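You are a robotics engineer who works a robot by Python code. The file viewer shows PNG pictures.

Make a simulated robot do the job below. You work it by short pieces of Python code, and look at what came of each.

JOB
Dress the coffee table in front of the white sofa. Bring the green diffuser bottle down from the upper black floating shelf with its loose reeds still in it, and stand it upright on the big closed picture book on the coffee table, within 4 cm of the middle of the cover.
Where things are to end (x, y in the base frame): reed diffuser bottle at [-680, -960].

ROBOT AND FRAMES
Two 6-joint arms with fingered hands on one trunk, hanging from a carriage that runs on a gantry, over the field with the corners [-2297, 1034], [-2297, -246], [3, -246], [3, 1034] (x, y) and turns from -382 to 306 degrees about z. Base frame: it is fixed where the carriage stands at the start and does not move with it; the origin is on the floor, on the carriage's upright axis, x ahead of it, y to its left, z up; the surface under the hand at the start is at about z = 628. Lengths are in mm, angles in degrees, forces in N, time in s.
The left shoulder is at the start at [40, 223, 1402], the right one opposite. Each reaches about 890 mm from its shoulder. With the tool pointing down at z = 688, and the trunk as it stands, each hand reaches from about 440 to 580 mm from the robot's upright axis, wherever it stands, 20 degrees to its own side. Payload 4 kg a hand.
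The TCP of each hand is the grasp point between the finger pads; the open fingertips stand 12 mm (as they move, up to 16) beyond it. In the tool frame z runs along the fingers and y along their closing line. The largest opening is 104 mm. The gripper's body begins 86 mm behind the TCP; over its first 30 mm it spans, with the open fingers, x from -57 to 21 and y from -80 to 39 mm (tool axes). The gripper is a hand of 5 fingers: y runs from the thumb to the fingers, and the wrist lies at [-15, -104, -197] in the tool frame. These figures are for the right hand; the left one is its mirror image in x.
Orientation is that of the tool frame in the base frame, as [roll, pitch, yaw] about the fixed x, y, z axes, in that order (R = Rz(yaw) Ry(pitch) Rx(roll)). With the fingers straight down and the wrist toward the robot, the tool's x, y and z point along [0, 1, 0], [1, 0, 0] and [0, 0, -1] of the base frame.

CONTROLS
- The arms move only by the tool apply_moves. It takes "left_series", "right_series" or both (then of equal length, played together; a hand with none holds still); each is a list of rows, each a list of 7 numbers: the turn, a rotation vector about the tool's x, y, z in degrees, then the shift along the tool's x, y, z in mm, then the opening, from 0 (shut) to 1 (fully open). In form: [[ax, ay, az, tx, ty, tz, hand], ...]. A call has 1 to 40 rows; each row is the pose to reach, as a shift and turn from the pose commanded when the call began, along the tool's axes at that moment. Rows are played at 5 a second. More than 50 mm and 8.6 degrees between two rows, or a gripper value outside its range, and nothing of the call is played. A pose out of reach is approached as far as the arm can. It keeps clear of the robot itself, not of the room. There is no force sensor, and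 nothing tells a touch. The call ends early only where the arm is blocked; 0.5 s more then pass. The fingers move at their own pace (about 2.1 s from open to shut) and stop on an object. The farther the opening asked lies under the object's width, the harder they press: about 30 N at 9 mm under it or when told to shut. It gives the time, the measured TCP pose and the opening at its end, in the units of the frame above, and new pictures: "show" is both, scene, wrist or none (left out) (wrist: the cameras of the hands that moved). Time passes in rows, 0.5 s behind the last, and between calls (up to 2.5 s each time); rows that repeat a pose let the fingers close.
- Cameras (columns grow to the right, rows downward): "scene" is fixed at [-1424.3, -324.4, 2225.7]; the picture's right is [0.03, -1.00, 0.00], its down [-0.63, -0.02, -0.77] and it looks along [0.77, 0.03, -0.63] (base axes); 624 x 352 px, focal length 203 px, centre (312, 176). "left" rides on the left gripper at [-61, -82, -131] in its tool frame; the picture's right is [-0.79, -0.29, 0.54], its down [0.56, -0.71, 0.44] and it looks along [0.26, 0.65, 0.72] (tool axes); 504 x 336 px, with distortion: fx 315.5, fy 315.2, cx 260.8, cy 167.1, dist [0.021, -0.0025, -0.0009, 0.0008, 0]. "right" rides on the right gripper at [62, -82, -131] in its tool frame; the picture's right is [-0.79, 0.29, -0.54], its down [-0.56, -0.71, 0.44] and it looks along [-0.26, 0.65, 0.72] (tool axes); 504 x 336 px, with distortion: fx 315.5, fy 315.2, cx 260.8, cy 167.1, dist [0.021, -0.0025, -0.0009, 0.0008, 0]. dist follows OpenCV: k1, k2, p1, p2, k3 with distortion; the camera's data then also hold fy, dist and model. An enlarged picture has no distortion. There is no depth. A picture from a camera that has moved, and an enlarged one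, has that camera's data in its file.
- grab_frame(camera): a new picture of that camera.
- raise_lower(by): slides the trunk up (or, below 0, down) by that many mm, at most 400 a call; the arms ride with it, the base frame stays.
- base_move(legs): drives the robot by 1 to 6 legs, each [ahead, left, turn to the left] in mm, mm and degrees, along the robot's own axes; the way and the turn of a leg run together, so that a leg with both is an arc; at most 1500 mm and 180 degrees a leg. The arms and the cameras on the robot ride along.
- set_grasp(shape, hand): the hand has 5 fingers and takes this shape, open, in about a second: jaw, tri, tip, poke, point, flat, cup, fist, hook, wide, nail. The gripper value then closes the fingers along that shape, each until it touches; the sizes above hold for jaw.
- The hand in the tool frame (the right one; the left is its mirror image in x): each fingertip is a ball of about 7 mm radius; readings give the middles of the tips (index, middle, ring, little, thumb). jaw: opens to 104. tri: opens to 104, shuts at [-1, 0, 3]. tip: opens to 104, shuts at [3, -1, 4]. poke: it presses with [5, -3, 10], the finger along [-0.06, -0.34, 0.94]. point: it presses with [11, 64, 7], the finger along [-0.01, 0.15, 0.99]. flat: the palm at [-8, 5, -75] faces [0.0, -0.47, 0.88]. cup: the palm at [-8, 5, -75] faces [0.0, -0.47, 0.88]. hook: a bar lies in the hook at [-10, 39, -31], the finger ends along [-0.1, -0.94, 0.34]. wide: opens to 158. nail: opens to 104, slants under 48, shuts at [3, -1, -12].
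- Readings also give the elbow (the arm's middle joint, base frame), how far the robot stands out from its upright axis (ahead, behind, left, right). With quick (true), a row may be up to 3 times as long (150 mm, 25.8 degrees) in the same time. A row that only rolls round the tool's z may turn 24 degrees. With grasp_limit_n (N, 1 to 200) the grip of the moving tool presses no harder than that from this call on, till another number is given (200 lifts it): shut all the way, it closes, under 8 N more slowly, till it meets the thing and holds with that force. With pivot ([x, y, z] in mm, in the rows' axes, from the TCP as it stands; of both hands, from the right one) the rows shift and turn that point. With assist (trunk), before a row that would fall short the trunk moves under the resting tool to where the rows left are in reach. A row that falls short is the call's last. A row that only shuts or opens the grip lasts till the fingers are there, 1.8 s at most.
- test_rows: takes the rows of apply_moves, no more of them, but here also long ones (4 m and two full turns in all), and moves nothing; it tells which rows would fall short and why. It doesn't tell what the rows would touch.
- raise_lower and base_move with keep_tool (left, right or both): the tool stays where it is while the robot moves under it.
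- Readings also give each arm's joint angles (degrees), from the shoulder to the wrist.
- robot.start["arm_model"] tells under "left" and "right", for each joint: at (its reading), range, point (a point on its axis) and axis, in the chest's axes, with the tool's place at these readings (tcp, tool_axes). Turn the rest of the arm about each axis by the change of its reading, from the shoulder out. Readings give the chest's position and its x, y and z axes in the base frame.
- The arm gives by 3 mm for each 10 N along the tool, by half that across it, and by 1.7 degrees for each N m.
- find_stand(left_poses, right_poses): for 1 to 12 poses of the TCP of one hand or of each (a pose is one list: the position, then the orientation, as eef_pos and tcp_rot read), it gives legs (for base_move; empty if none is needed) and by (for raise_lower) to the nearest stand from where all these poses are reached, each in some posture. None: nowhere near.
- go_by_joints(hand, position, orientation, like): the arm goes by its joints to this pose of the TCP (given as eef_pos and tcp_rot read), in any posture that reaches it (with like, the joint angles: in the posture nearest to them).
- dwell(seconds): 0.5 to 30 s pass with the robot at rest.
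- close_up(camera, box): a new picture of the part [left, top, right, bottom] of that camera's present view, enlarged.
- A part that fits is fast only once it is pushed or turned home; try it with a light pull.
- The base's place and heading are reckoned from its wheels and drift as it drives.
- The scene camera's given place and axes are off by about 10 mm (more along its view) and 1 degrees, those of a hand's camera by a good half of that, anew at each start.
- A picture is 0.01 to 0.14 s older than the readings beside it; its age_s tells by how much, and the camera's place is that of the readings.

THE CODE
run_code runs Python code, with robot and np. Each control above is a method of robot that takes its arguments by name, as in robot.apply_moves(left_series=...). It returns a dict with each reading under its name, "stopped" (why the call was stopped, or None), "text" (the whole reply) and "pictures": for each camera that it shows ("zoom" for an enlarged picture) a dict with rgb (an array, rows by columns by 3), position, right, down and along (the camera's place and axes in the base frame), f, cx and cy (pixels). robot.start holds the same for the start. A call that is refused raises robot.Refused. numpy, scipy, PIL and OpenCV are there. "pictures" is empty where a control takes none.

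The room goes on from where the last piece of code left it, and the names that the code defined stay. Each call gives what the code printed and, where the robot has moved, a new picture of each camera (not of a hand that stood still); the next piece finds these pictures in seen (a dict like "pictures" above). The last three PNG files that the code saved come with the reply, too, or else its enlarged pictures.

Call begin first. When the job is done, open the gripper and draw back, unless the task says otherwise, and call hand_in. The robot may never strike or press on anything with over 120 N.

Request:
begin()

```text
The code runs in /workdir/runs/start0.
time: 0.0
left_eef_pos: [371.3, 563.3, 1701.6]
left_tcp_rot: [-180.0, -0.1, 90.0]
left_finger_gap: 103.7
left_shape: jaw
left_fingertips: [[-10.4, 57.7, 3.1], [10.1, 58.6, 3.8], [31.5, 58.6, 0.7], [55.1, 55.0, -17.9], [0.4, -59.2, 1.8]]
left_joint angles: [-11.1, 141.2, 0.0, 18.8, -25.6, 104.6, 142.1]
left_elbow: [119.3, 438.8, 1657.8]
right_eef_pos: [540.9, -307.0, 980.3]
right_tcp_rot: [-180.0, 0.0, 90.0]
right_finger_gap: 103.6
right_shape: jaw
right_fingertips: [[10.4, 58.1, 2.7], [-10.1, 59.3, 4.2], [-31.7, 59.4, 0.0], [-55.2, 55.6, -18.3], [-0.2, -58.6, 2.2]]
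right_joint angles: [12.3, 6.9, 0.0, 102.6, 6.4, -77.9, 1.5]
right_elbow: [143.9, -262.7, 1074.9]
trunk travel left (down, up): [-655.0, 145.0]
robot x, y, heading: [1.2, -3.6, -0.3]
stands out: [617.0, 94.0, 678.0, 370.0]
chest position: [-0.5, -0.6, 1401.5]
chest axes: [[1.0, 0.0, 0.0], [0.0, 1.0, 0.0], [0.0, 0.0, 1.0]]
at 0 s; pictures: scene, right, left
```

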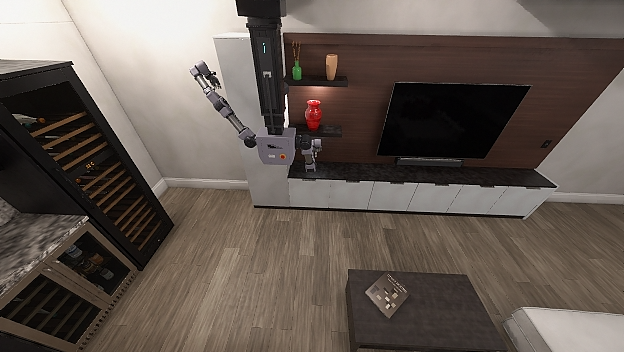

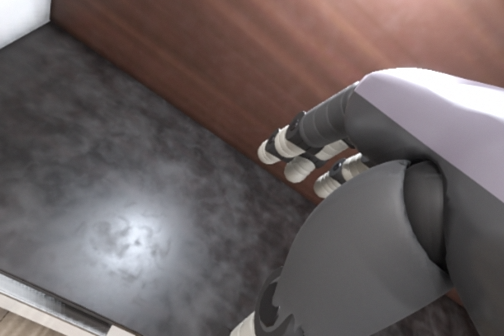

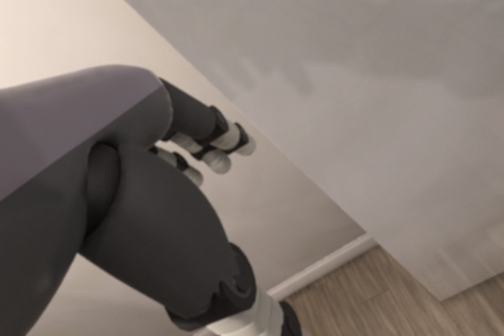

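```python
import json
from PIL import Image
print(robot.start.keys())
print(json.dumps(robot.start['arm_model'],default=lambda o:o.tolist()))
for k,v in robot.start['pictures'].items():
    print(k,{a:b for a,b in v.items() if a!='rgb'})
z1=robot.close_up(camera='scene',box=[265,25,365,125])
z2=robot.close_up(camera='scene',box=[335,255,435,335])
z3=robot.close_up(camera='scene',box=[180,0,400,220])
print(z1['text'])
for z in (z1,z2,z3):
    v=z['pictures']['zoom'];print(v['rgb'].shape,{a:b for a,b in v.items() if a!='rgb'})
```

```text
dict_keys(['stopped', 'text', 'time', 'left_eef_pos', 'left_tcp_rot', 'left_finger_gap', 'left_shape', 'left_fingertips', 'left_joint angles', 'left_elbow', 'right_eef_pos', 'right_tcp_rot', 'right_finger_gap', 'right_shape', 'right_fingertips', 'right_joint angles', 'right_elbow', 'trunk travel left (down, up)', 'robot x, y, heading', 'stands out', 'chest position', 'chest axes', 'pictures', 'arm_model'])
{"left": {"at": [-11.1, 141.17, 0.0, 18.84, -25.64, 104.56, 142.11], "range": [[-66.0, 170.0], [-23.0, 147.0], [0.0, 0.0], [2.0, 144.0], [-164.0, 164.0], [-115.0, 115.0], [-172.0, 172.0]], "point": [[40.0, 152.4, 0.0], [40.0, 223.0, 0.0], [55.5, 287.7, 78.9], [121.3, 438.8, 257.3], [140.0, 503.6, 335.6], [267.0, 578.8, 497.6], [300.2, 578.8, 453.7]], "axis": [[0.0, -1.0, 0.0], [0.9813, 0.0, -0.1925], [0.0, 0.0, 0.0], [-0.1207, 0.779, -0.6153], [-0.4589, -0.5934, -0.6613], [-0.4898, 0.7899, -0.369], [-0.6022, -0.0004, 0.7983]], "slides": [false, false, false, false, false, false, false], "tcp": [371.6, 563.9, 300.4], "tool_axes": [[0.0006, 1.0, 0.001], [1.0, -0.0006, 0.0005], [0.0005, 0.001, -1.0]]}, "right": {"at": [12.34, 6.91, 0.0, 102.64, 6.42, -77.89, 1.54], "range": [[-66.0, 170.0], [-23.0, 147.0], [0.0, 0.0], [2.0, 144.0], [-164.0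, 164.0], [-115.0, 115.0], [-172.0, 172.0]], "point": [[40.0, -152.3, 0.0], [40.0, -223.0, 0.0], [61.9, -235.4, -100.1], [142.6, -264.4, -327.2], [245.0, -265.4, -312.9], [436.8, -322.4, -223.5], [469.9, -322.4, -267.4]], "axis": [[0.0, -1.0, 0.0], [-0.9769, 0.0, -0.2137], [0.0, 0.0, 0.0], [-0.0257, -0.9927, 0.1176], [0.9068, 0.0263, 0.4207], [0.0215, -0.9996, 0.0162], [0.6018, 0.0, -0.7987]], "slides": [false, false, false, false, false, false, false], "tcp": [541.2, -307.4, -420.8], "tool_axes": [[-0.0001, 1.0, -0.0001], [1.0, 0.0001, 0.0], [0.0, -0.0001, -1.0]]}}
scene {'position': array([-1424.3,  -324.4,  2225.7]), 'right': array([ 0.0348, -0.9994,  0.    ]), 'down': array([-0.6328, -0.022 , -0.774 ]), 'along': array([ 0.7735,  0.0269, -0.6332]), 'f': 203.2, 'cx': 312.0, 'cy': 176.0, 'age_s': 0.029}
right {'position': array([ 460.4, -246.2, 1111.4]), 'right': array([ 0.2879, -0.7896,  0.5418]), 'down': array([-0.706 , -0.5573, -0.437 ]), 'along': array([ 0.647 , -0.2568, -0.7179]), 'f': 315.5, 'cx': 260.8, 'cy': 167.1, 'fy': 315.2, 'dist': array([ 0.021 , -0.0025, -0.0009,  0.0008,  0.    ]), 'model': 'radial', 'age_s': 0.051}
left {'position': array([ 289.8,  502.4, 1833.7]), 'right': array([-0.2893, -0.7881, -0.5432]), 'down': array([-0.7045,  0.5595, -0.4367]), 'along': array([ 0.6481,  0.2564, -0.7171]), 'f': 315.5, 'cx': 260.8, 'cy': 167.1, 'fy': 315.2, 'dist': array([ 0.021 , -0.0025, -0.0009,  0.0008,  0.    ]), 'model': 'radial', 'age_s': 0.047}
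3.52 times; it has an f, cx and cy of its own
(352, 624, 3) {'position': array([-1424.3,  -324.4,  2225.7]), 'right': array([ 0.0348, -0.9994,  0.    ]), 'down': array([-0.6328, -0.022 , -0.774 ]), 'along': array([ 0.7735,  0.0269, -0.6332]), 'f': 715.3, 'cx': 301.4, 'cy': 531.5, 'age_s': 0.029}
(352, 624, 3) {'position': array([-1424.3,  -324.4,  2225.7]), 'right': array([ 0.0348, -0.9994,  0.    ]), 'down': array([-0.6328, -0.022 , -0.774 ]), 'along': array([ 0.7735,  0.0269, -0.6332]), 'f': 894.1, 'cx': -9.2, 'cy': -347.6, 'age_s': 0.029}
(352, 624, 3) {'position': array([-1424.3,  -324.4,  2225.7]), 'right': array([ 0.0348, -0.9994,  0.    ]), 'down': array([-0.6328, -0.022 , -0.774 ]), 'along': array([ 0.7735,  0.0269, -0.6332]), 'f': 325.1, 'cx': 347.2, 'cy': 281.6, 'age_s': 0.029}
at 0 s; pictures: 002_zoom.png, 003_zoom.png, 004_zoom.png
```

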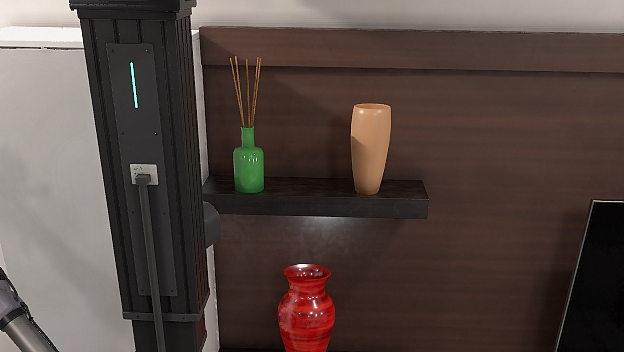

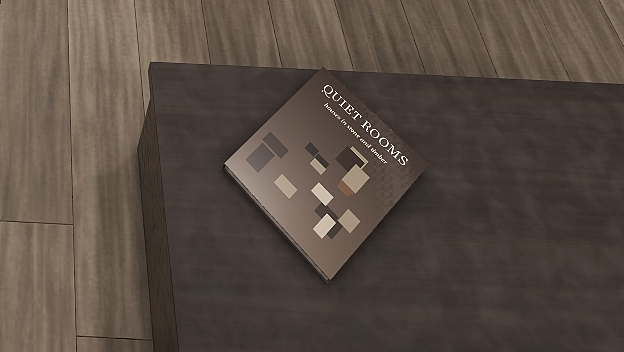

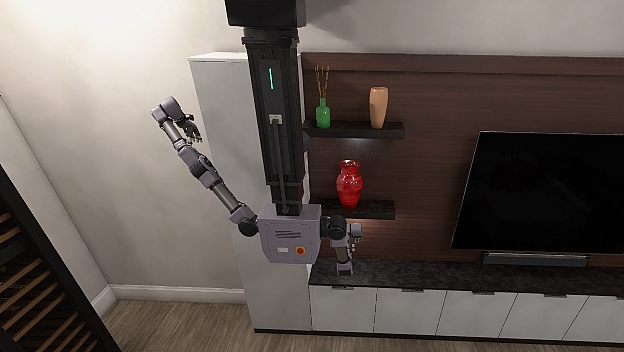

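```python
import cv2
from scipy.spatial.transform import Rotation as Rot
np.set_printoptions(precision=1,suppress=True,linewidth=160)
def ray(p,u,v):
    if 'dist' in p and p['dist'] is not None:
        K=np.array([[p['f'],0,p['cx']],[0,p.get('fy',p['f']),p['cy']],[0,0,1]])
        xy=cv2.undistortPoints(np.array([[[u,v]]],float),K,np.array(p['dist'],float))[0,0]
    else:
        xy=np.array([(u-p['cx'])/p['f'],(v-p['cy'])/p['f']])
    d=np.array(p['along'])+xy[0]*np.array(p['right'])+xy[1]*np.array(p['down'])
    return np.array(p['position'],float),d/np.linalg.norm(d)
def hit(p,u,v,ax,val):
    o,d=ray(p,u,v);return o+d*(val-o[ax])/d[ax]
def proj(p,X):
    q=np.array(X,float)-p['position'];c=np.array([q@p['right'],q@p['down'],q@p['along']])
    if 'dist' in p:
        K=np.array([[p['f'],0,p['cx']],[0,p.get('fy',p['f']),p['cy']],[0,0,1]])
        return cv2.projectPoints(c[None],np.zeros(3),np.zeros(3),K,np.array(p['dist'],float))[0][0,0]
    return np.array([p['cx']+p['f']*c[0]/c[2],p['cy']+p['f']*c[1]/c[2]])
def tri(rs):
    A=np.zeros((3,3));b=np.zeros(3)
    for o,d in rs:
        M=np.eye(3)-np.outer(d,d);A+=M;b+=M@o
    X=np.linalg.solve(A,b)
    return X,[round(float(np.linalg.norm((np.eye(3)-np.outer(d,d))@(X-o))),1) for o,d in rs]
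Z1,Z2,Z3=[z['pictures']['zoom'] for z in (z1,z2,z3)]
for z in (400,450,500):
    cs=[hit(Z2,*uv,2,z) for uv in [(322,68),(430,168),(329,277),(224,163)]]
    print(z,np.mean(cs,0),[np.linalg.norm(cs[i]-cs[i-1]).round() for i in range(4)])
S0=robot.start['pictures']['scene']
print('cab front bottom',hit(Z3,255,332,2,0),hit(Z3,600,334,2,0),'wall',hit(Z3,200,302,2,0))
print('cab top front',hit(Z3,312,285,2,628),hit(Z3,600,289,2,628),'back',hit(Z3,400,259,2,628))
for x in (650,700,750,800,850):
    print(x,'bottle base',hit(Z1,249,190,0,x),'neck top',hit(Z1,248,127,0,x),'reeds',hit(Z1,248,57,0,x),'shelf front',hit(Z1,429,199,0,x),'low',hit(Z3,395,211,0,x))
print(hit(S0,348,270,2,430),hit(S0,467,274,2,430),hit(S0,506,350,2,430))
```

```text
400 [-705.3 -935.5  400. ] [np.float64(300.0), np.float64(242.0), np.float64(299.0), np.float64(235.0)]
450 [-725.  -918.8  450. ] [np.float64(291.0), np.float64(236.0), np.float64(291.0), np.float64(228.0)]
500 [-744.7 -902.   500. ] [np.float64(283.0), np.float64(229.0), np.float64(283.0), np.float64(222.0)]
cab front bottom [542.3 582.6   0. ] [  627.  -2537.9     0. ] wall [ 919.8 1236.2    0. ]
cab top front [476.9  11.6 628. ] [  505.6 -2167.4   628. ] back [ 845.5 -693.6  628. ]
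650 bottle base [ 650.  -110.6 1716. ] neck top [ 650.  -115.  1866.4] reeds [ 650.  -122.1 2017.1] shelf front [ 650.  -597.1 1697.6] low [ 650.  -585.4 1172.5]
700 bottle base [ 700.  -105.4 1703.7] neck top [ 700.  -109.9 1857.8] reeds [ 700.  -117.3 2012. ] shelf front [ 700.  -603.6 1684.8] low [ 700.  -591.7 1147.1]
750 bottle base [ 750.  -100.3 1691.4] neck top [ 750.  -104.9 1849.1] reeds [ 750.  -112.4 2007. ] shelf front [ 750.  -610.2 1672.1] low [ 750.  -598.  1121.7]
800 bottle base [ 800.   -95.1 1679.1] neck top [ 800.   -99.9 1840.4] reeds [ 800.  -107.5 2002. ] shelf front [ 800.  -616.8 1659.4] low [ 800.  -604.3 1096.3]
850 bottle base [ 850.   -90.  1666.9] neck top [ 850.   -94.8 1831.8] reeds [ 850.  -102.6 1996.9] shelf front [ 850.  -623.3 1646.6] low [ 850.  -610.6 1070.9]
[-542.2 -614.9  430. ] [ -541.4 -1655.4   430. ] [-1057.3 -1635.3   430. ]
at 0 s; pictures: none, as the robot has not moved
```

```python
from scipy.optimize import least_squares
AM=robot.start['arm_model']
def fk(h,q,pts=False):
    m=AM[h];R=np.eye(3);t=np.zeros(3);P=[]
    for i in range(7):
        p=np.array(m['point'][i],float);a=np.array(m['axis'][i],float)
        P.append(R@p+t)
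        if np.linalg.norm(a)<.5: continue
        Ri=Rot.from_rotvec(a/np.linalg.norm(a)*np.radians(q[i]-m['at'][i])).as_matrix()
        t=t+R@(p-Ri@p);R=R@Ri
    T=R@np.array(m['tcp'])+t;Rt=R@np.array(m['tool_axes']).T
    return (T,Rt,np.array(P)) if pts else (T,Rt)
IDX=[0,1,3,4,5,6]
def ik(h,T,R,q0=None,n=25):
    rg=np.array(AM[h]['range'])[IDX];sols=[];rs=np.random.RandomState(0)
    def full(x):
        q=np.zeros(7);q[IDX]=x;return q
    def f(x):
        t,r=fk(h,full(x));return np.r_[t-T,200*Rot.from_matrix(r@R.T).as_rotvec()]
    for k in range(1 if q0 is not None else n):
        x0=np.clip(np.array(q0)[IDX],rg[:,0]+.01,rg[:,1]-.01) if q0 is not None else rs.uniform(rg[:,0],rg[:,1])
        s=least_squares(f,x0,bounds=(rg[:,0],rg[:,1]),max_nfev=60)
        if np.linalg.norm(s.fun)<1 and not any(np.abs(full(s.x)-o).max()<2 for o in sols): sols.append(full(s.x))
    return sols
def E2R(e): return Rot.from_euler('xyz',e,degrees=True).as_matrix()
def R2E(R): return Rot.from_matrix(R).as_euler('xyz',degrees=True)
def side(h,yaw,pitch=0):
    # fingers (tool z) point along yaw, dipped by pitch; index finger up
    y_,p_=np.radians([yaw,pitch])
    z=np.array([np.cos(y_)*np.cos(p_),np.sin(y_)*np.cos(p_),-np.sin(p_)])
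    up=np.array([np.cos(y_)*np.sin(p_),np.sin(y_)*np.sin(p_),np.cos(p_)])
    x=up if h=='right' else -up
    return np.column_stack([x,np.cross(z,x),z])
def show(r):
    global last
    last=r
    print('stopped:',r['stopped'],'t',r['time'],'base',r['robot x, y, heading'],'chest',r['chest position'],r['trunk travel left (down, up)'],'out',r['stands out'])
    for h in ('left','right'):
        print(' ',h,r[h+'_eef_pos'],r[h+'_tcp_rot'],'gap',r[h+'_finger_gap'],'q',r[h+'_joint angles'],'elbow',r[h+'_elbow'])
r=robot.base_move(legs=[[-450,0,0]]);show(r)
for yaw in (0,20,37,50):
  for T in ([750,-223,225],[650,-223,225],[550,-223,225],[714,-223,-260],[714,-223,-400]):
    s=ik('right',np.array(T,float),side('right',yaw),n=8);print(yaw,T,[list(a.round()) and a.round() for a in s])
```

```text
stopped: None t 2.8 base [-453.1, -6.3, -0.0] chest [-451.1, -0.1, 1402.2] [-655.0, 145.0] out [617.0, 94.0, 678.0, 370.0]
  left [-78.0, 564.0, 1703.0] [179.9, 0.0, 89.9] gap 103.7 q [-11.1, 141.2, 0.0, 18.9, -25.6, 104.5, 142.1] elbow [-330.2, 436.7, 1658.0]
  right [89.6, -307.9, 981.2] [-180.0, 0.0, 89.9] gap 103.7 q [12.3, 6.9, 0.0, 102.6, 6.4, -77.9, 1.5] elbow [-308.5, -263.1, 1073.0]
0 [750, -223, 225] [array([ 78., -17.,   0.,  62., -62., -65., 122.])]
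0 [650, -223, 225] []
0 [550, -223, 225] []
0 [714, -223, -260] [array([ 23., -12.,   0.,  88., 103.,  42., -31.])]
0 [714, -223, -400] [array([  32.,   -6.,    0.,   26., -125.,  -52., -138.]), array([ 28., -12.,   0.,  54.,  72.,  45.,  11.])]
20 [750, -223, 225] [array([ 75., -12.,   0.,  76., -32., -64., 102.])]
20 [650, -223, 225] [array([ 69., -16.,   0., 100., -33., -79.,  91.])]
20 [550, -223, 225] [array([ 69., -23.,   0., 118., -38., -92.,  78.])]
20 [714, -223, -260] [array([ 19.,   3.,   0.,  92., 141.,  26., -52.])]
20 [714, -223, -400] [array([20., -4.,  0., 67., 80., 19.,  7.]), array([  23.,    2.,    0.,   45., -142.,  -27., -123.])]
37 [750, -223, 225] [array([ 75.,  -4.,   0.,  82.,  -4., -67.,  91.])]
37 [650, -223, 225] [array([ 69.,  -5.,   0., 106.,  -5., -85.,  89.])]
37 [550, -223, 225] [array([  69.,   -8.,    0.,  124.,   -8., -103.,   85.])]
37 [714, -223, -260] [array([ 20.,  -4.,   0.,  82.,  -6., -12.,  92.]), array([  20.,   12.,    0.,   76., -145.,    7., -113.])]
37 [714, -223, -400] [array([23., -3.,  0., 54.,  5., 14., 83.])]
50 [750, -223, 225] [array([ 76.,   3.,   0.,  81.,  17., -68.,  84.])]
50 [650, -223, 225] [array([ 69.,   5.,   0., 106.,  17., -85.,  90.])]
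50 [550, -223, 225] [array([  67.,    7.,    0.,  126.,   20., -101.,   97.]), array([  2., 143.,   0., 115., -31., -18., -98.])]
50 [714, -223, -260] [array([ 21.,   5.,   0.,  87.,  42., -23.,  55.])]
50 [714, -223, -400] [array([ 25.,  11.,   0.,  59., 117., -20., -18.])]
at 3 s; pictures: scene, right, left
```

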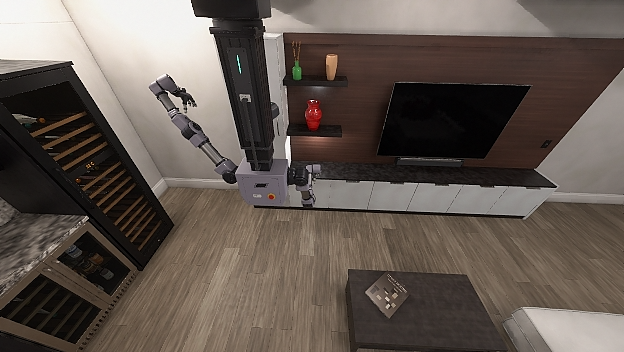

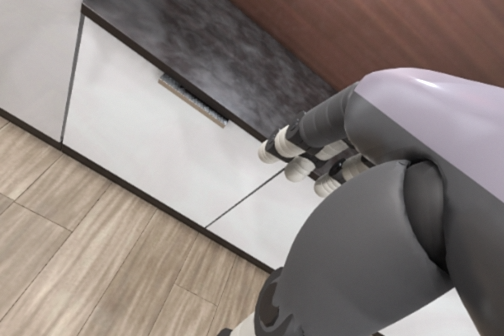

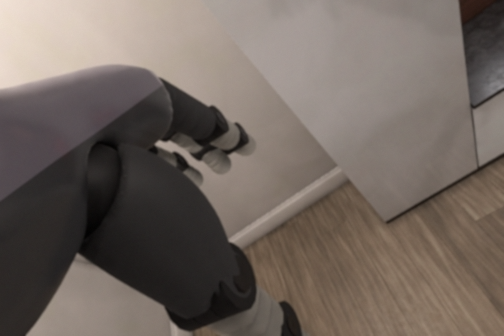

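```python
Rg=side('right',37,0)
r=robot.go_by_joints(hand='right',position=[250,-223,1625],orientation=list(R2E(Rg)),like=[72,-4,0,94,-4,-75,90]);show(r)
r=robot.raise_lower(by=140);show(r)
```

```text
solution.py:74: UserWarning: Gimbal lock detected. Setting third angle to zero since it is not possible to uniquely determine all angles.
stopped: None t 5.3 base [-453.6, -6.3, -0.0] chest [-451.2, -0.5, 1401.8] [-655.0, 145.0] out [750.0, 94.0, 678.0, 309.0]
  left [-78.0, 564.2, 1702.1] [-180.0, -0.1, 89.9] gap 103.7 q [-11.1, 141.2, 0.0, 18.9, -25.6, 104.6, 142.1] elbow [-329.1, 441.3, 1659.3]
  right [248.7, -222.4, 1626.3] [-129.7, -89.8, -13.3] gap 103.7 q [71.3, -4.5, 0.0, 94.2, -4.3, -75.8, 89.6] elbow [-76.8, -194.0, 1321.8]
stopped: None t 7.5 base [-453.5, -6.3, -0.0] chest [-451.5, -0.5, 1541.4] [-795.0, 5.0] out [750.0, 94.0, 678.0, 309.0]
  left [-79.4, 563.6, 1842.1] [-180.0, 0.0, 89.9] gap 103.7 q [-11.1, 141.2, 0.0, 18.9, -25.6, 104.5, 142.1] elbow [-331.9, 440.9, 1799.5]
  right [250.7, -222.9, 1763.8] [-154.0, -89.8, 11.0] gap 103.7 q [71.1, -4.5, 0.0, 94.4, -4.4, -75.7, 89.5] elbow [-76.5, -197.7, 1458.4]
at 8 s; pictures: scene, right, left
```

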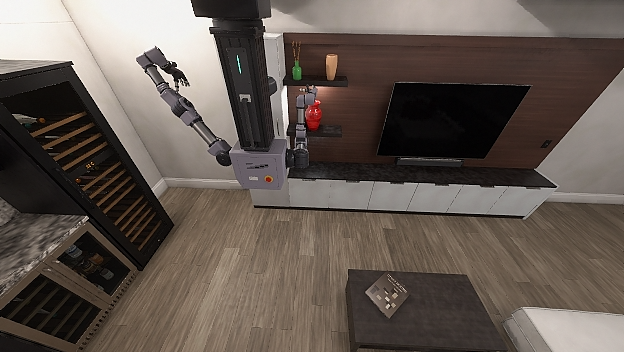

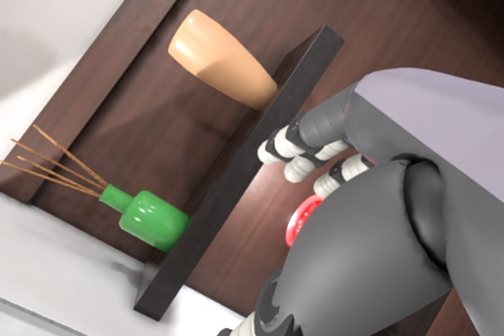

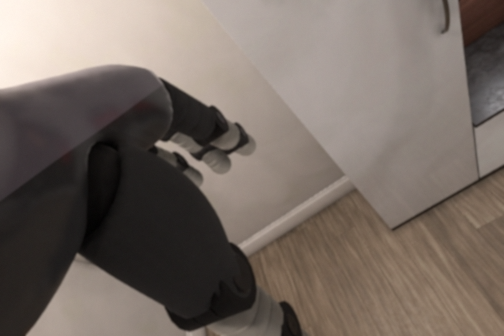

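```python
import warnings;warnings.filterwarnings('ignore')
def pose(h,r=None):
    r=r or last
    return np.array(r[h+'_eef_pos'],float),E2R(r[h+'_tcp_rot'])
def virt(p,target,f=900,W=700,H=700,up=(0,0,1),name=None):
    # re-project picture p to an upright virtual camera aimed at target
    o=np.array(p['position'],float);a=np.array(target,float)-o;a/=np.linalg.norm(a)
    rt=np.cross(a,np.array(up,float));rt/=np.linalg.norm(rt);dn=np.cross(a,rt)
    u,v=np.meshgrid(np.arange(W),np.arange(H))
    d=a+((u-W/2)/f)[...,None]*rt+((v-H/2)/f)[...,None]*dn
    c=np.stack([d@p['right'],d@p['down'],d@p['along']],-1);x=c[...,0]/c[...,2];y=c[...,1]/c[...,2]
    if 'dist' in p:
        k1,k2,p1,p2,k3=p['dist'];r2=x*x+y*y;s=1+k1*r2+k2*r2*r2
        x,y=x*s+2*p1*x*y+p2*(r2+2*x*x),y*s+p1*(r2+2*y*y)+2*p2*x*y
    im=cv2.remap(p['rgb'],(p['cx']+p['f']*x).astype('f4'),(p['cy']+p.get('fy',p['f'])*y).astype('f4'),cv2.INTER_CUBIC)
    q=dict(rgb=im,position=o,right=rt,down=dn,along=a,f=f,cx=W/2,cy=H/2)
    if name: Image.fromarray(im).save(name)
    return q
A=robot.grab_frame(camera='right')['pictures']['right']
Az=robot.close_up(camera='right',box=[60,150,240,330])['pictures']['zoom']
VA=virt(Az,[750,-100,1750],f=1800,name='va.png')
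r=robot.base_move(legs=[[0,130,0]]);show(r)
B=robot.grab_frame(camera='right')['pictures']['right']
VB=virt(B,[750,-200,1750],f=600,name='vb.png')
print(A['position'],B['position'])
```

```text
stopped: None t 9.0 base [-452.1, 126.7, -0.4] chest [-451.6, 129.7, 1541.7] [-795.0, 5.0] out [750.0, 94.0, 678.0, 309.0]
  left [-79.3, 692.7, 1841.1] [-180.0, 0.0, 90.0] gap 103.7 q [-11.0, 141.1, 0.0, 19.1, -25.7, 104.4, 142.2] elbow [-328.7, 567.8, 1798.9]
  right [249.6, -93.2, 1766.1] [-159.0, -89.8, 16.1] gap 103.7 q [71.2, -4.5, 0.0, 94.4, -4.4, -75.8, 89.5] elbow [-79.2, -64.3, 1459.8]
[  97.1 -236.2 1826.5] [  97.8 -107.1 1826.8]
at 9 s; pictures: scene, right, left, va.png, vb.png
```

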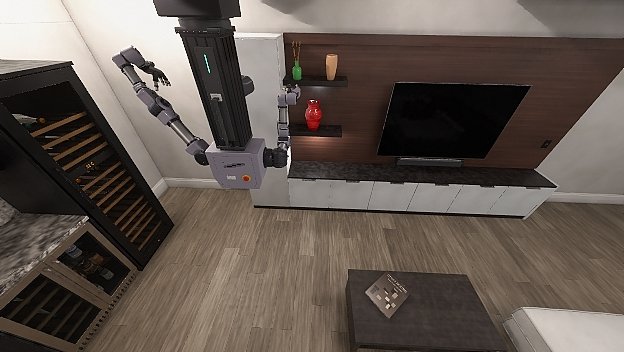

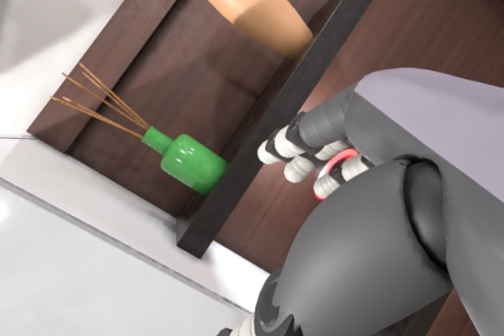

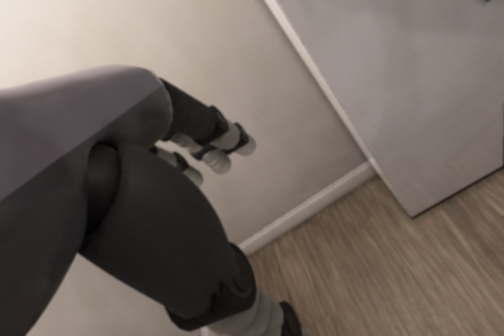

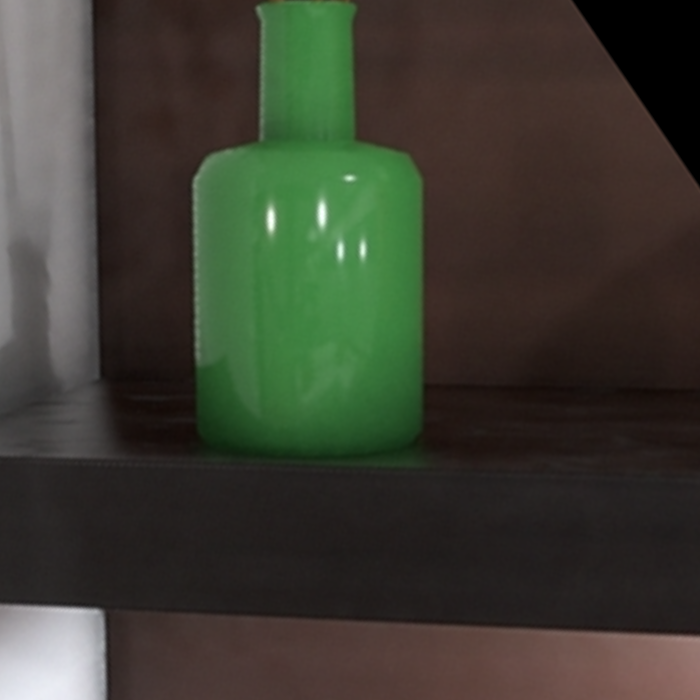

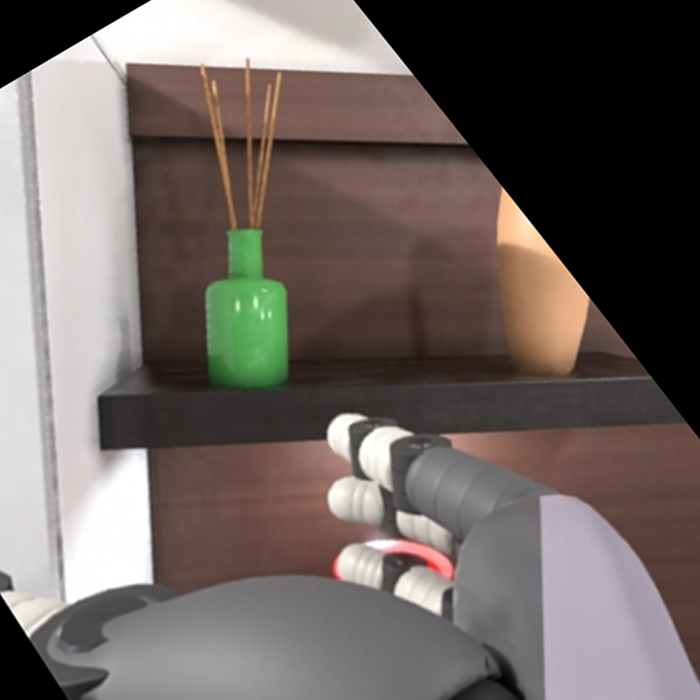

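```python
print('neck top',tri([ray(VA,307,3),ray(VB,245,230.5)]),tri([ray(VA,307,3),ray(VB,245,230.5),ray(Z1,248,127)]))
print('shelf corner top',tri([ray(A,134.5,309),ray(B,177,244)]))
print('shelf corner bot',tri([ray(A,159,321),ray(B,200,259)]))
print('panel top corner',tri([ray(VB,126,64),ray(Z1,200,27)]))
for x in (690,720,750):
    print(x,'L/R',hit(VA,195,300,0,x),hit(VA,423,300,0,x),'B',hit(VB,207,335,0,x),hit(VB,288,335,0,x),'base',hit(VA,309,440,0,x),'shoulder',hit(VA,195,180,0,x))
Bz=robot.close_up(camera='right',box=[110,100,270,270])['pictures']['zoom']
VB2=virt(Bz,[720,-95,1750],f=1800,name='vb2.png')
```

```text
neck top (array([ 729. ,  -88.8, 1876.5]), [0.5, 0.5]) (array([ 660.4, -103.1, 1868.9]), [2.4, 12.6, 11.6])
shelf corner top (array([ 666.5,   43.2, 1719. ]), [1.8, 1.8])
shelf corner bot (array([ 678.8,   49.2, 1665.9]), [0.9, 0.9])
panel top corner (array([ 815.7,   26.9, 2063.1]), [11.8, 11.8])
690 L/R [ 690.   -58.1 1773.1] [ 690.  -137.5 1774.5] B [ 690.   -51.7 1774. ] [ 690.  -129.7 1773. ] base [ 690.   -98.2 1725.7] shoulder [ 690.   -58.5 1814.1]
720 L/R [ 720.   -49.1 1770.4] [ 720.  -132.5 1771.8] B [ 720.   -48.9 1771.3] [ 720.  -130.8 1770.2] base [ 720.   -91.2 1720.6] shoulder [ 720.   -49.5 1813.5]
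750 L/R [ 750.   -40.1 1767.6] [ 750.  -127.5 1769.2] B [ 750.   -46.  1768.6] [ 750.  -132.  1767.5] base [ 750.   -84.2 1715.5] shoulder [ 750.   -40.5 1812.9]
at 9 s; pictures: vb2.png
```

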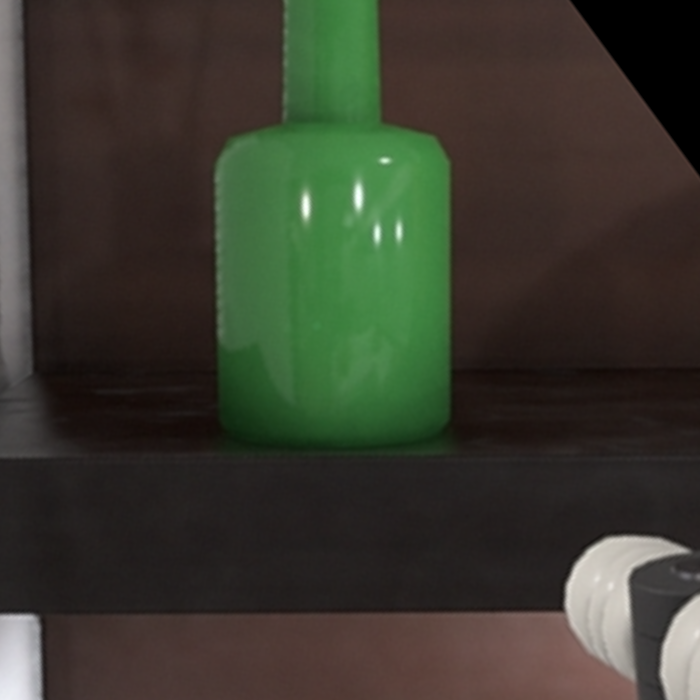

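```python
def rows_to(h,T,R,grip,step=20,astep=4,ease=True,hold=0):
    t0,R0=pose(h);T=np.array(T,float)
    d=R0.T@(T-t0);rv=Rot.from_matrix(R0.T@R).as_rotvec(degrees=True) if R is not None else np.zeros(3)
    n=int(max(1,np.ceil((1.57 if ease else 1)*max(np.linalg.norm(d)/step,np.linalg.norm(rv)/astep))))
    s=np.arange(1,n+1)/n
    if ease: s=(1-np.cos(np.pi*s))/2
    s=list(s)+[1]*hold
    return [[*map(float,rv*k),*map(float,d*k),float(grip)] for k in s]
def mv(h,T,R,grip,step=20,astep=4,hold=0,**kw):
    r=robot.apply_moves(**{h+'_series':rows_to(h,T,R,grip,step,astep,hold=hold)},**kw);show(r);return r
Rg=side('right',37,10)
r=mv('right',[220,-110,1800],Rg,1)
r=robot.base_move(legs=[[280,0,0]]);show(r)
C=robot.grab_frame(camera='right')['pictures']['right']
VC=virt(C,[724,-90,1790],f=900,name='vc.png')
print(C['position'])
```

```text
stopped: None t 10.4 base [-452.1, 127.1, -0.4] chest [-451.6, 130.1, 1541.7] [-795.0, 5.0] out [720.0, 94.0, 678.0, 328.0]
  left [-79.4, 693.2, 1841.2] [-180.0, -0.1, 90.0] gap 103.7 q [-11.0, 141.1, 0.0, 19.1, -25.7, 104.4, 142.2] elbow [-330.2, 567.6, 1797.1]
  right [220.0, -110.2, 1799.9] [179.6, -79.9, 37.4] gap 103.7 q [80.8, -1.7, 0.0, 92.3, -2.1, -91.2, 83.8] elbow [-65.9, -85.4, 1516.8]
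stopped: None t 12.2 base [-171.3, 133.9, 0.2] chest [-170.1, 131.8, 1542.2] [-795.0, 5.0] out [720.0, 94.0, 678.0, 328.0]
  left [195.6, 696.9, 1842.1] [-180.0, -0.1, 90.4] gap 103.7 q [-11.1, 141.2, 0.0, 19.0, -25.7, 104.5, 142.1] elbow [-55.8, 573.7, 1799.8]
  right [502.6, -105.1, 1800.1] [179.4, -79.9, 38.0] gap 103.7 q [80.7, -1.6, 0.0, 92.3, -2.1, -91.2, 83.8] elbow [216.5, -82.5, 1518.4]
[ 361.1 -109.7 1883.7]
at 12 s; pictures: scene, right, left, vc.png
```

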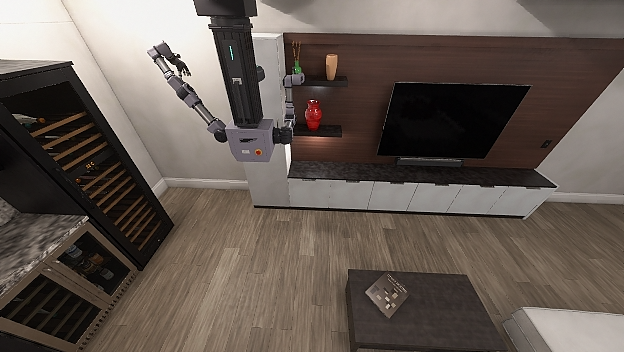

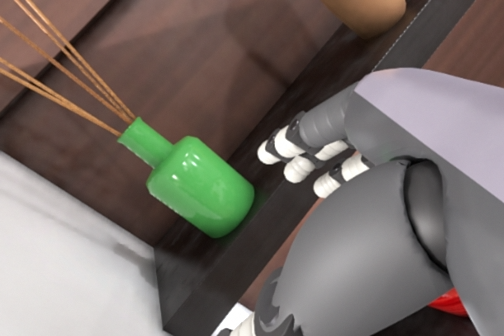

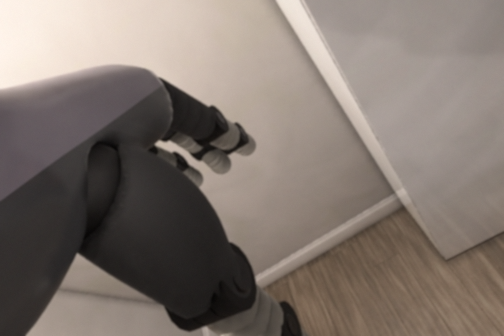

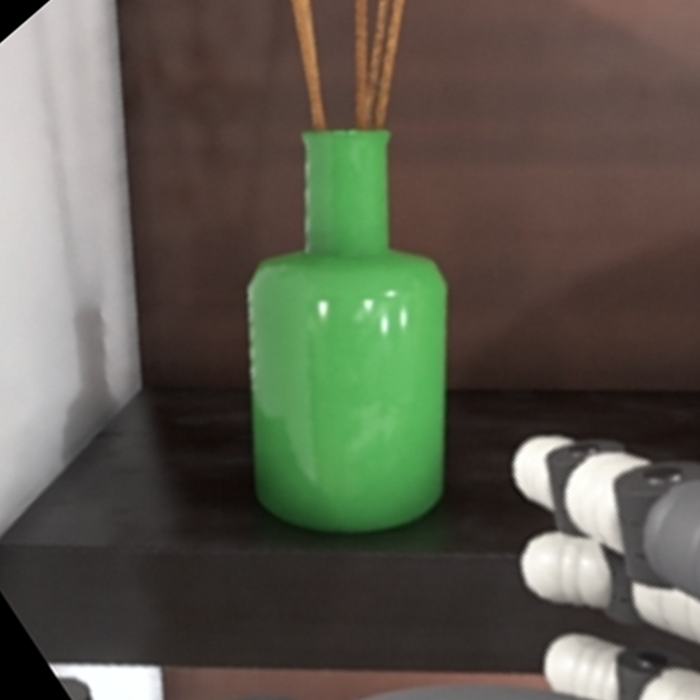

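```python
print('neck top',tri([ray(VA,307,3),ray(VB,245,230.5),ray(VC,347,131)]))
r=mv('right',[500,-220,1800],Rg,1)
r=robot.base_move(legs=[[50,0,0]]);show(r)
D=robot.grab_frame(camera='right')['pictures']['right']
VD=virt(D,[724,-90,1790],f=900,name='vd.png')
print(D['position'])
# camera check against fingertips
T,R=pose('right')
print([proj(D,T+R@np.array(t)) for t in r['right_fingertips']])
```

```text
neck top (array([ 733.9,  -88.2, 1877.5]), [1.2, 0.5, 1.1])
stopped: None t 14.6 base [-171.5, 133.9, 0.2] chest [-170.6, 131.0, 1542.3] [-795.0, 5.0] out [716.0, 94.0, 678.0, 444.0]
  left [196.9, 697.7, 1841.7] [-180.0, -0.1, 90.4] gap 103.7 q [-11.0, 141.1, 0.0, 19.1, -25.7, 104.4, 142.2] elbow [-55.8, 573.7, 1799.8]
  right [499.5, -220.1, 1797.9] [179.6, -79.6, 37.3] gap 103.7 q [80.7, 16.1, 0.0, 90.3, 15.3, -89.2, 84.0] elbow [204.6, -181.5, 1516.1]
stopped: None t 15.8 base [-120.7, 131.3, 0.2] chest [-120.6, 130.8, 1540.7] [-795.0, 5.0] out [716.0, 94.0, 678.0, 443.0]
  left [246.2, 697.4, 1840.9] [-180.0, -0.1, 90.4] gap 103.7 q [-11.0, 141.2, 0.0, 19.0, -25.7, 104.5, 142.2] elbow [-4.5, 572.3, 1797.2]
  right [548.7, -220.1, 1798.4] [179.6, -79.6, 37.3] gap 103.7 q [80.7, 16.1, 0.0, 90.3, 15.2, -89.2, 84.0] elbow [254.5, -184.4, 1516.3]
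[ 406.8 -224.4 1883.3]
[array([276.9, 147.9]), array([300.5, 165.7]), array([329.4, 181. ]), array([376.4, 194. ]), array([223.5, 359. ])]
at 16 s; pictures: scene, right, left, vd.png
```

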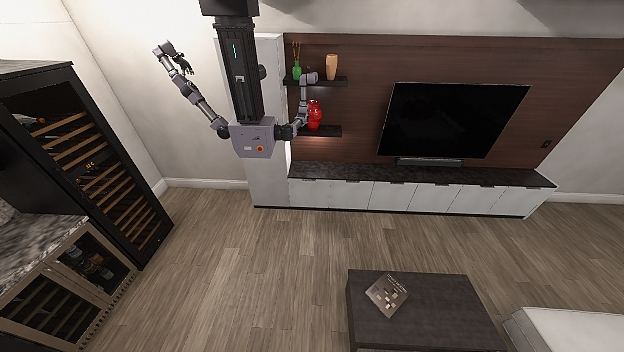

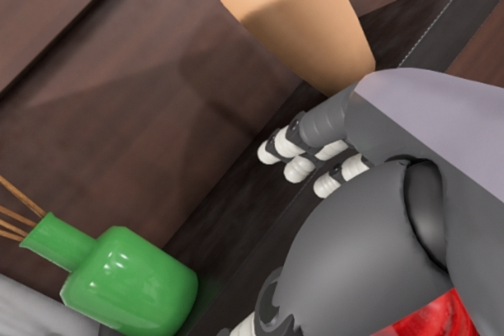

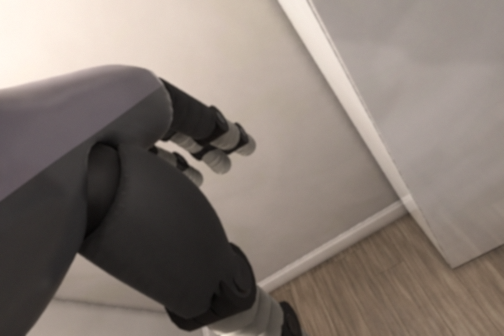

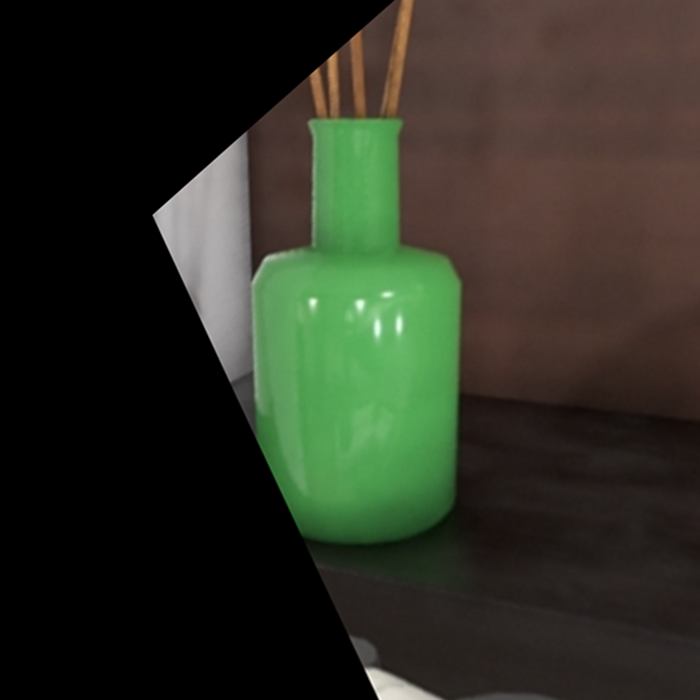

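```python
print('neck top',tri([ray(VA,307,3),ray(VB,245,230.5),ray(VC,347,131),ray(VD,355.5,120)]))
Dz=robot.close_up(camera='right',box=[240,110,375,200])['pictures']['zoom']
im=Dz['rgb'].copy()
im=cv2.resize(im,None,fx=2,fy=2,interpolation=cv2.INTER_CUBIC)
for t in r['right_fingertips']:
    X=T+R@np.array(t);uv=proj(Dz,X)*2;rad=7*Dz['f']*2/((X-Dz['position'])@Dz['along'])
    cv2.circle(im,tuple(int(a) for a in uv),int(rad),(0,255,255),1);print(t,uv/2,rad/2)
Image.fromarray(im).save('tips.png')
print({a:b for a,b in Dz.items() if a!='rgb'})
print(R.T@(D['position']-T),[np.round(R.T@D[k],3).tolist() for k in ('right','down','along')])
```

```text
neck top (array([ 734. ,  -88.1, 1877.7]), [1.3, 0.6, 0.9, 0.6])
[10.4, 58.1, 2.7] [139.7 139.6] 40.954377467835705
[-10.1, 59.3, 4.2] [226.6 205.3] 39.538921431060444
[-31.7, 59.4, 0.0] [332.9 261.7] 39.0482832577076
[-55.2, 55.6, -18.3] [505.1 309.6] 40.930765492905735
[-0.2, -58.6, 2.2] [-56.4 914.3] 64.72519287987811
{'position': array([ 406.8, -224.4, 1883.3]), 'right': array([-0.4, -0.6, -0.7]), 'down': array([-0.2,  0.8, -0.6]), 'along': array([ 0.9, -0.1, -0.4]), 'f': 1162.6, 'cx': 80.6, 'cy': 210.4, 'age_s': 0.031}
[  62.7  -81.7 -129.5] [[-0.791, 0.288, -0.54], [-0.556, -0.707, 0.437], [-0.257, 0.646, 0.719]]
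at 16 s; pictures: tips.png
```

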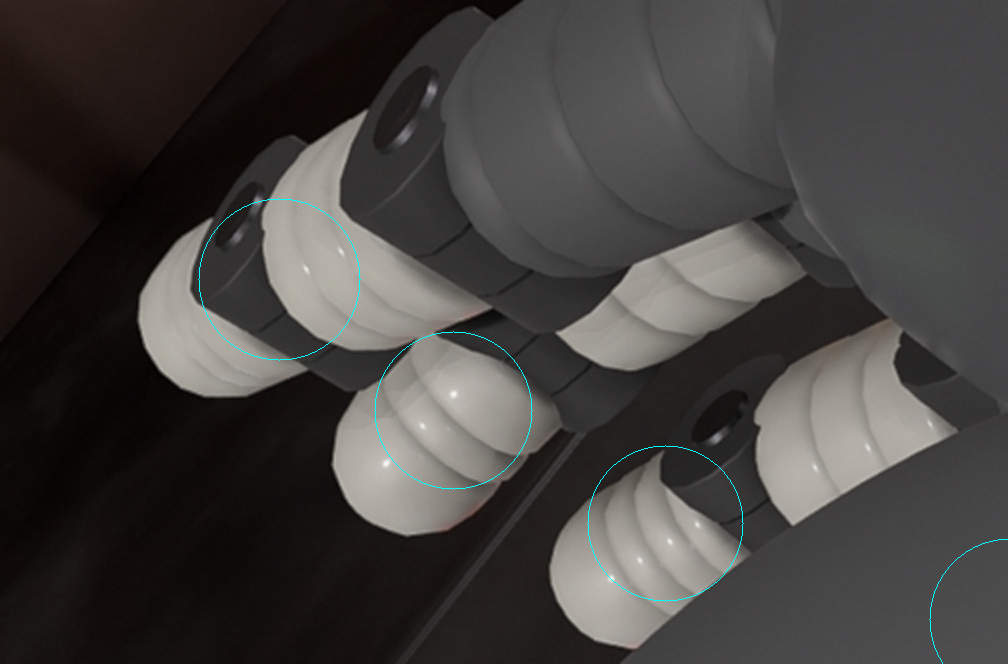

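```python
print('base',hit(VC,348,531,0,734-39),'shoulder',hit(VC,447,290,0,734),'width',hit(VC,249,300,0,734),hit(VC,447,300,0,734))
for g in (0.8,):
    r=robot.apply_moves(right_series=[[0,0,0,0,0,0,g]]*3);print('jaw',g,r['right_finger_gap'],r['right_fingertips'])
r=robot.set_grasp(shape='wide',hand='right');print(r['right_finger_gap'],r['right_fingertips'])
for g in (0.53,0.66,0.8):
    r=robot.apply_moves(right_series=[[0,0,0,0,0,0,g]]*3);print('wide',g,r['right_finger_gap'],r['right_fingertips'])
show(r)
```

```text
base [ 695.   -90.8 1721.8] shoulder [ 734.  -130.1 1813.9] width [ 734.   -46.5 1808.8] [ 734.  -130.3 1809.7]
jaw 0.8 84.6 [[10.2, 48.2, 3.8], [-9.8, 48.5, 3.8], [-30.3, 48.8, 0.6], [-53.3, 46.0, -13.5], [0.2, -48.4, 4.6]]
154.6 [[13.9, 84.1, -16.6], [-10.2, 83.3, -13.3], [-33.9, 83.0, -18.8], [-59.5, 76.1, -37.8], [-0.3, -83.9, -15.0]]
wide 0.53 84.0 [[10.0, 48.4, 3.5], [-9.5, 48.8, 3.7], [-29.3, 48.8, 0.7], [-53.3, 48.2, -15.7], [-0.3, -50.5, 3.0]]
wide 0.66 105.3 [[11.1, 57.8, 3.5], [-10.2, 58.5, 4.2], [-31.0, 59.8, 1.2], [-54.8, 55.1, -19.2], [0.5, -58.7, 1.9]]
wide 0.8 126.8 [[12.1, 70.2, -3.8], [-9.9, 69.6, -3.2], [-32.6, 69.8, -6.3], [-57.1, 65.2, -26.0], [0.5, -70.6, -4.2]]
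stopped: None t 22.7 base [-120.5, 131.3, 0.2] chest [-120.3, 130.8, 1540.7] [-795.0, 5.0] out [718.0, 94.0, 678.0, 452.0]
  left [246.5, 697.5, 1840.9] [-180.0, -0.1, 90.4] gap 103.7 q [-11.0, 141.1, 0.0, 19.1, -25.7, 104.4, 142.2] elbow [-5.0, 572.4, 1797.8]
  right [549.0, -220.1, 1798.4] [179.6, -79.6, 37.3] gap 126.8 q [80.7, 16.1, 0.0, 90.3, 15.2, -89.2, 84.0] elbow [254.5, -181.3, 1523.1]
at 23 s; pictures: scene, right
```

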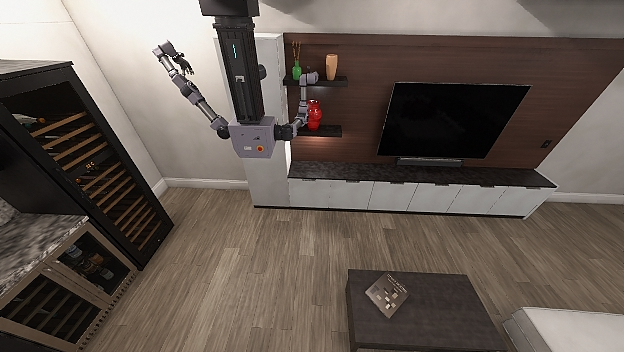

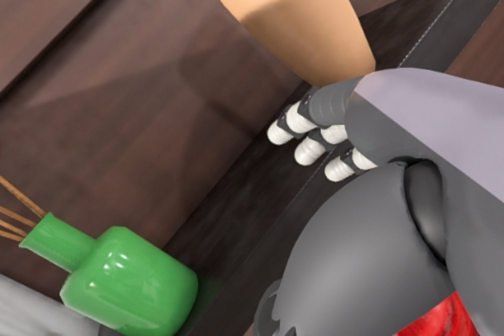

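```python
r=mv('right',[547,-156,1796],Rg,0.84)
r=robot.base_move(legs=[[100,0,0]]);show(r)
def overlay(p,c,z0,name,rad=41.8,h=92,sc=2):
    im=cv2.resize(p['rgb'],None,fx=sc,fy=sc,interpolation=cv2.INTER_CUBIC)
    for zz,rr in ((z0+3,rad-1),(z0+h,rad),(z0+156.5,18.5)):
        for a in np.linspace(0,2*np.pi,48,endpoint=False):
            uv=(proj(p,[c[0]+rr*np.cos(a),c[1]+rr*np.sin(a),zz])+.5)*sc
            if np.all(np.abs(uv)<5000): cv2.circle(im,tuple(int(x) for x in uv),1,(255,0,255),-1)
    Image.fromarray(im).save(name)
Ee=robot.grab_frame(camera='right')['pictures']['right']
overlay(Ee,[734,-88],1721,'ov.png')
zz=robot.close_up(camera='scene',box=[265,35,345,115])['pictures']['zoom'];Image.fromarray(zz['rgb']).save('sc.png')
```

```text
stopped: None t 24.2 base [-120.5, 131.3, 0.2] chest [-120.3, 130.9, 1540.7] [-795.0, 5.0] out [717.0, 94.0, 678.0, 391.0]
  left [246.5, 697.4, 1841.0] [-180.0, -0.1, 90.4] gap 103.7 q [-11.0, 141.2, 0.0, 19.1, -25.7, 104.4, 142.2] elbow [-5.0, 572.4, 1797.8]
  right [547.5, -154.1, 1797.7] [179.7, -79.7, 37.1] gap 133.1 q [80.1, 6.1, 0.0, 93.4, 5.2, -91.6, 84.3] elbow [263.1, -125.7, 1513.5]
stopped: None t 25.5 base [-29.2, 132.4, 0.7] chest [-26.4, 131.1, 1540.0] [-795.0, 5.0] out [717.0, 94.0, 678.0, 391.0]
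  left [340.3, 698.6, 1841.7] [-180.0, -0.1, 90.4] gap 103.7 q [-11.0, 141.2, 0.0, 19.0, -25.7, 104.5, 142.2] elbow [91.0, 569.3, 1798.9]
  right [641.8, -153.2, 1796.0] [-178.9, -80.4, 35.9] gap 133.1 q [79.8, 6.2, 0.0, 93.6, 5.4, -91.2, 84.8] elbow [355.7, -125.4, 1510.8]
at 26 s; pictures: scene, right, left, ov.png, sc.png
```

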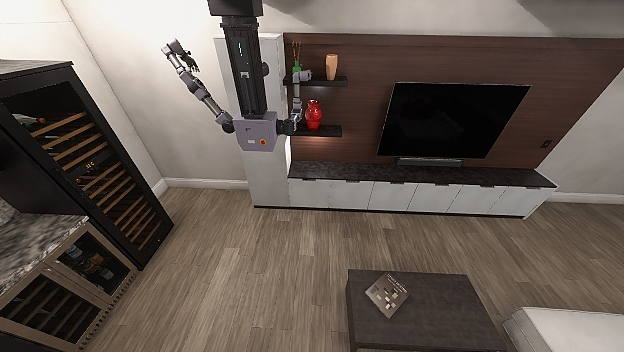

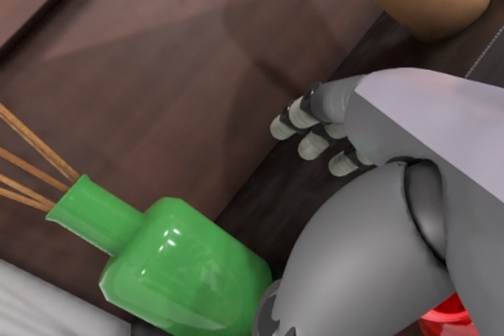

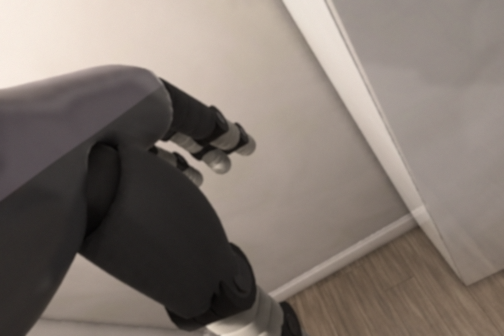

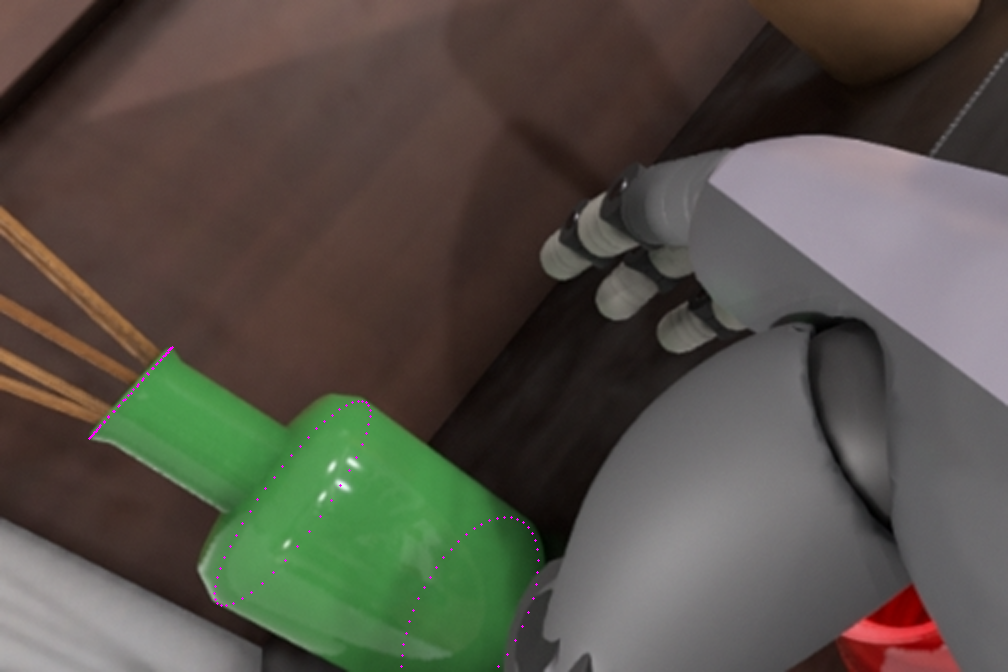

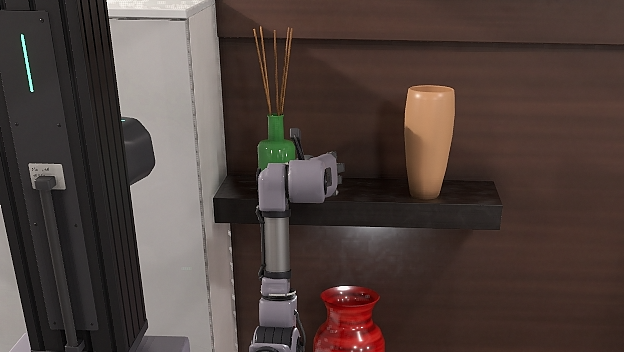

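```python
zh=np.array([np.cos(np.radians(37)),np.sin(np.radians(37)),0]);yh=np.array([zh[1],-zh[0],0])
G=np.array([734,-88,1793.])+1.5*yh+5*zh
r=mv('right',G-70*zh,Rg,0.84,step=12)
r=mv('right',G,Rg,0.84,step=12,hold=1)
F=robot.grab_frame(camera='right')['pictures']['right']
overlay(F,[734,-88],1721,'ov.png')
zz=robot.close_up(camera='scene',box=[270,35,330,95])['pictures']['zoom'];Image.fromarray(zz['rgb']).save('sc.png')
print(G)
```

```text
stopped: None t 27.2 base [-28.8, 132.4, 0.7] chest [-25.9, 131.1, 1540.0] [-795.0, 5.0] out [758.0, 94.0, 678.0, 367.0]
  left [340.8, 698.6, 1841.6] [-180.0, -0.1, 90.4] gap 103.7 q [-11.0, 141.1, 0.0, 19.1, -25.7, 104.4, 142.2] elbow [91.0, 569.3, 1798.9]
  right [681.6, -130.0, 1792.7] [178.5, -80.1, 38.5] gap 133.1 q [81.3, 2.1, 0.0, 84.8, 1.3, -83.9, 83.7] elbow [359.0, -102.4, 1519.0]
stopped: None t 29.5 base [-28.8, 132.4, 0.7] chest [-25.9, 131.1, 1540.0] [-795.0, 5.0] out [817.0, 94.0, 678.0, 322.0]
  left [340.8, 698.6, 1841.6] [-180.0, -0.1, 90.4] gap 103.7 q [-11.0, 141.1, 0.0, 19.1, -25.7, 104.4, 142.2] elbow [91.0, 569.3, 1798.9]
  right [740.1, -85.5, 1792.9] [-177.2, -79.8, 34.3] gap 133.1 q [85.9, -3.5, 0.0, 68.2, -4.3, -72.6, 85.9] elbow [357.2, -69.0, 1547.6]
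[ 738.9  -86.2 1793. ]
at 30 s; pictures: scene, right, ov.png, sc.png
```

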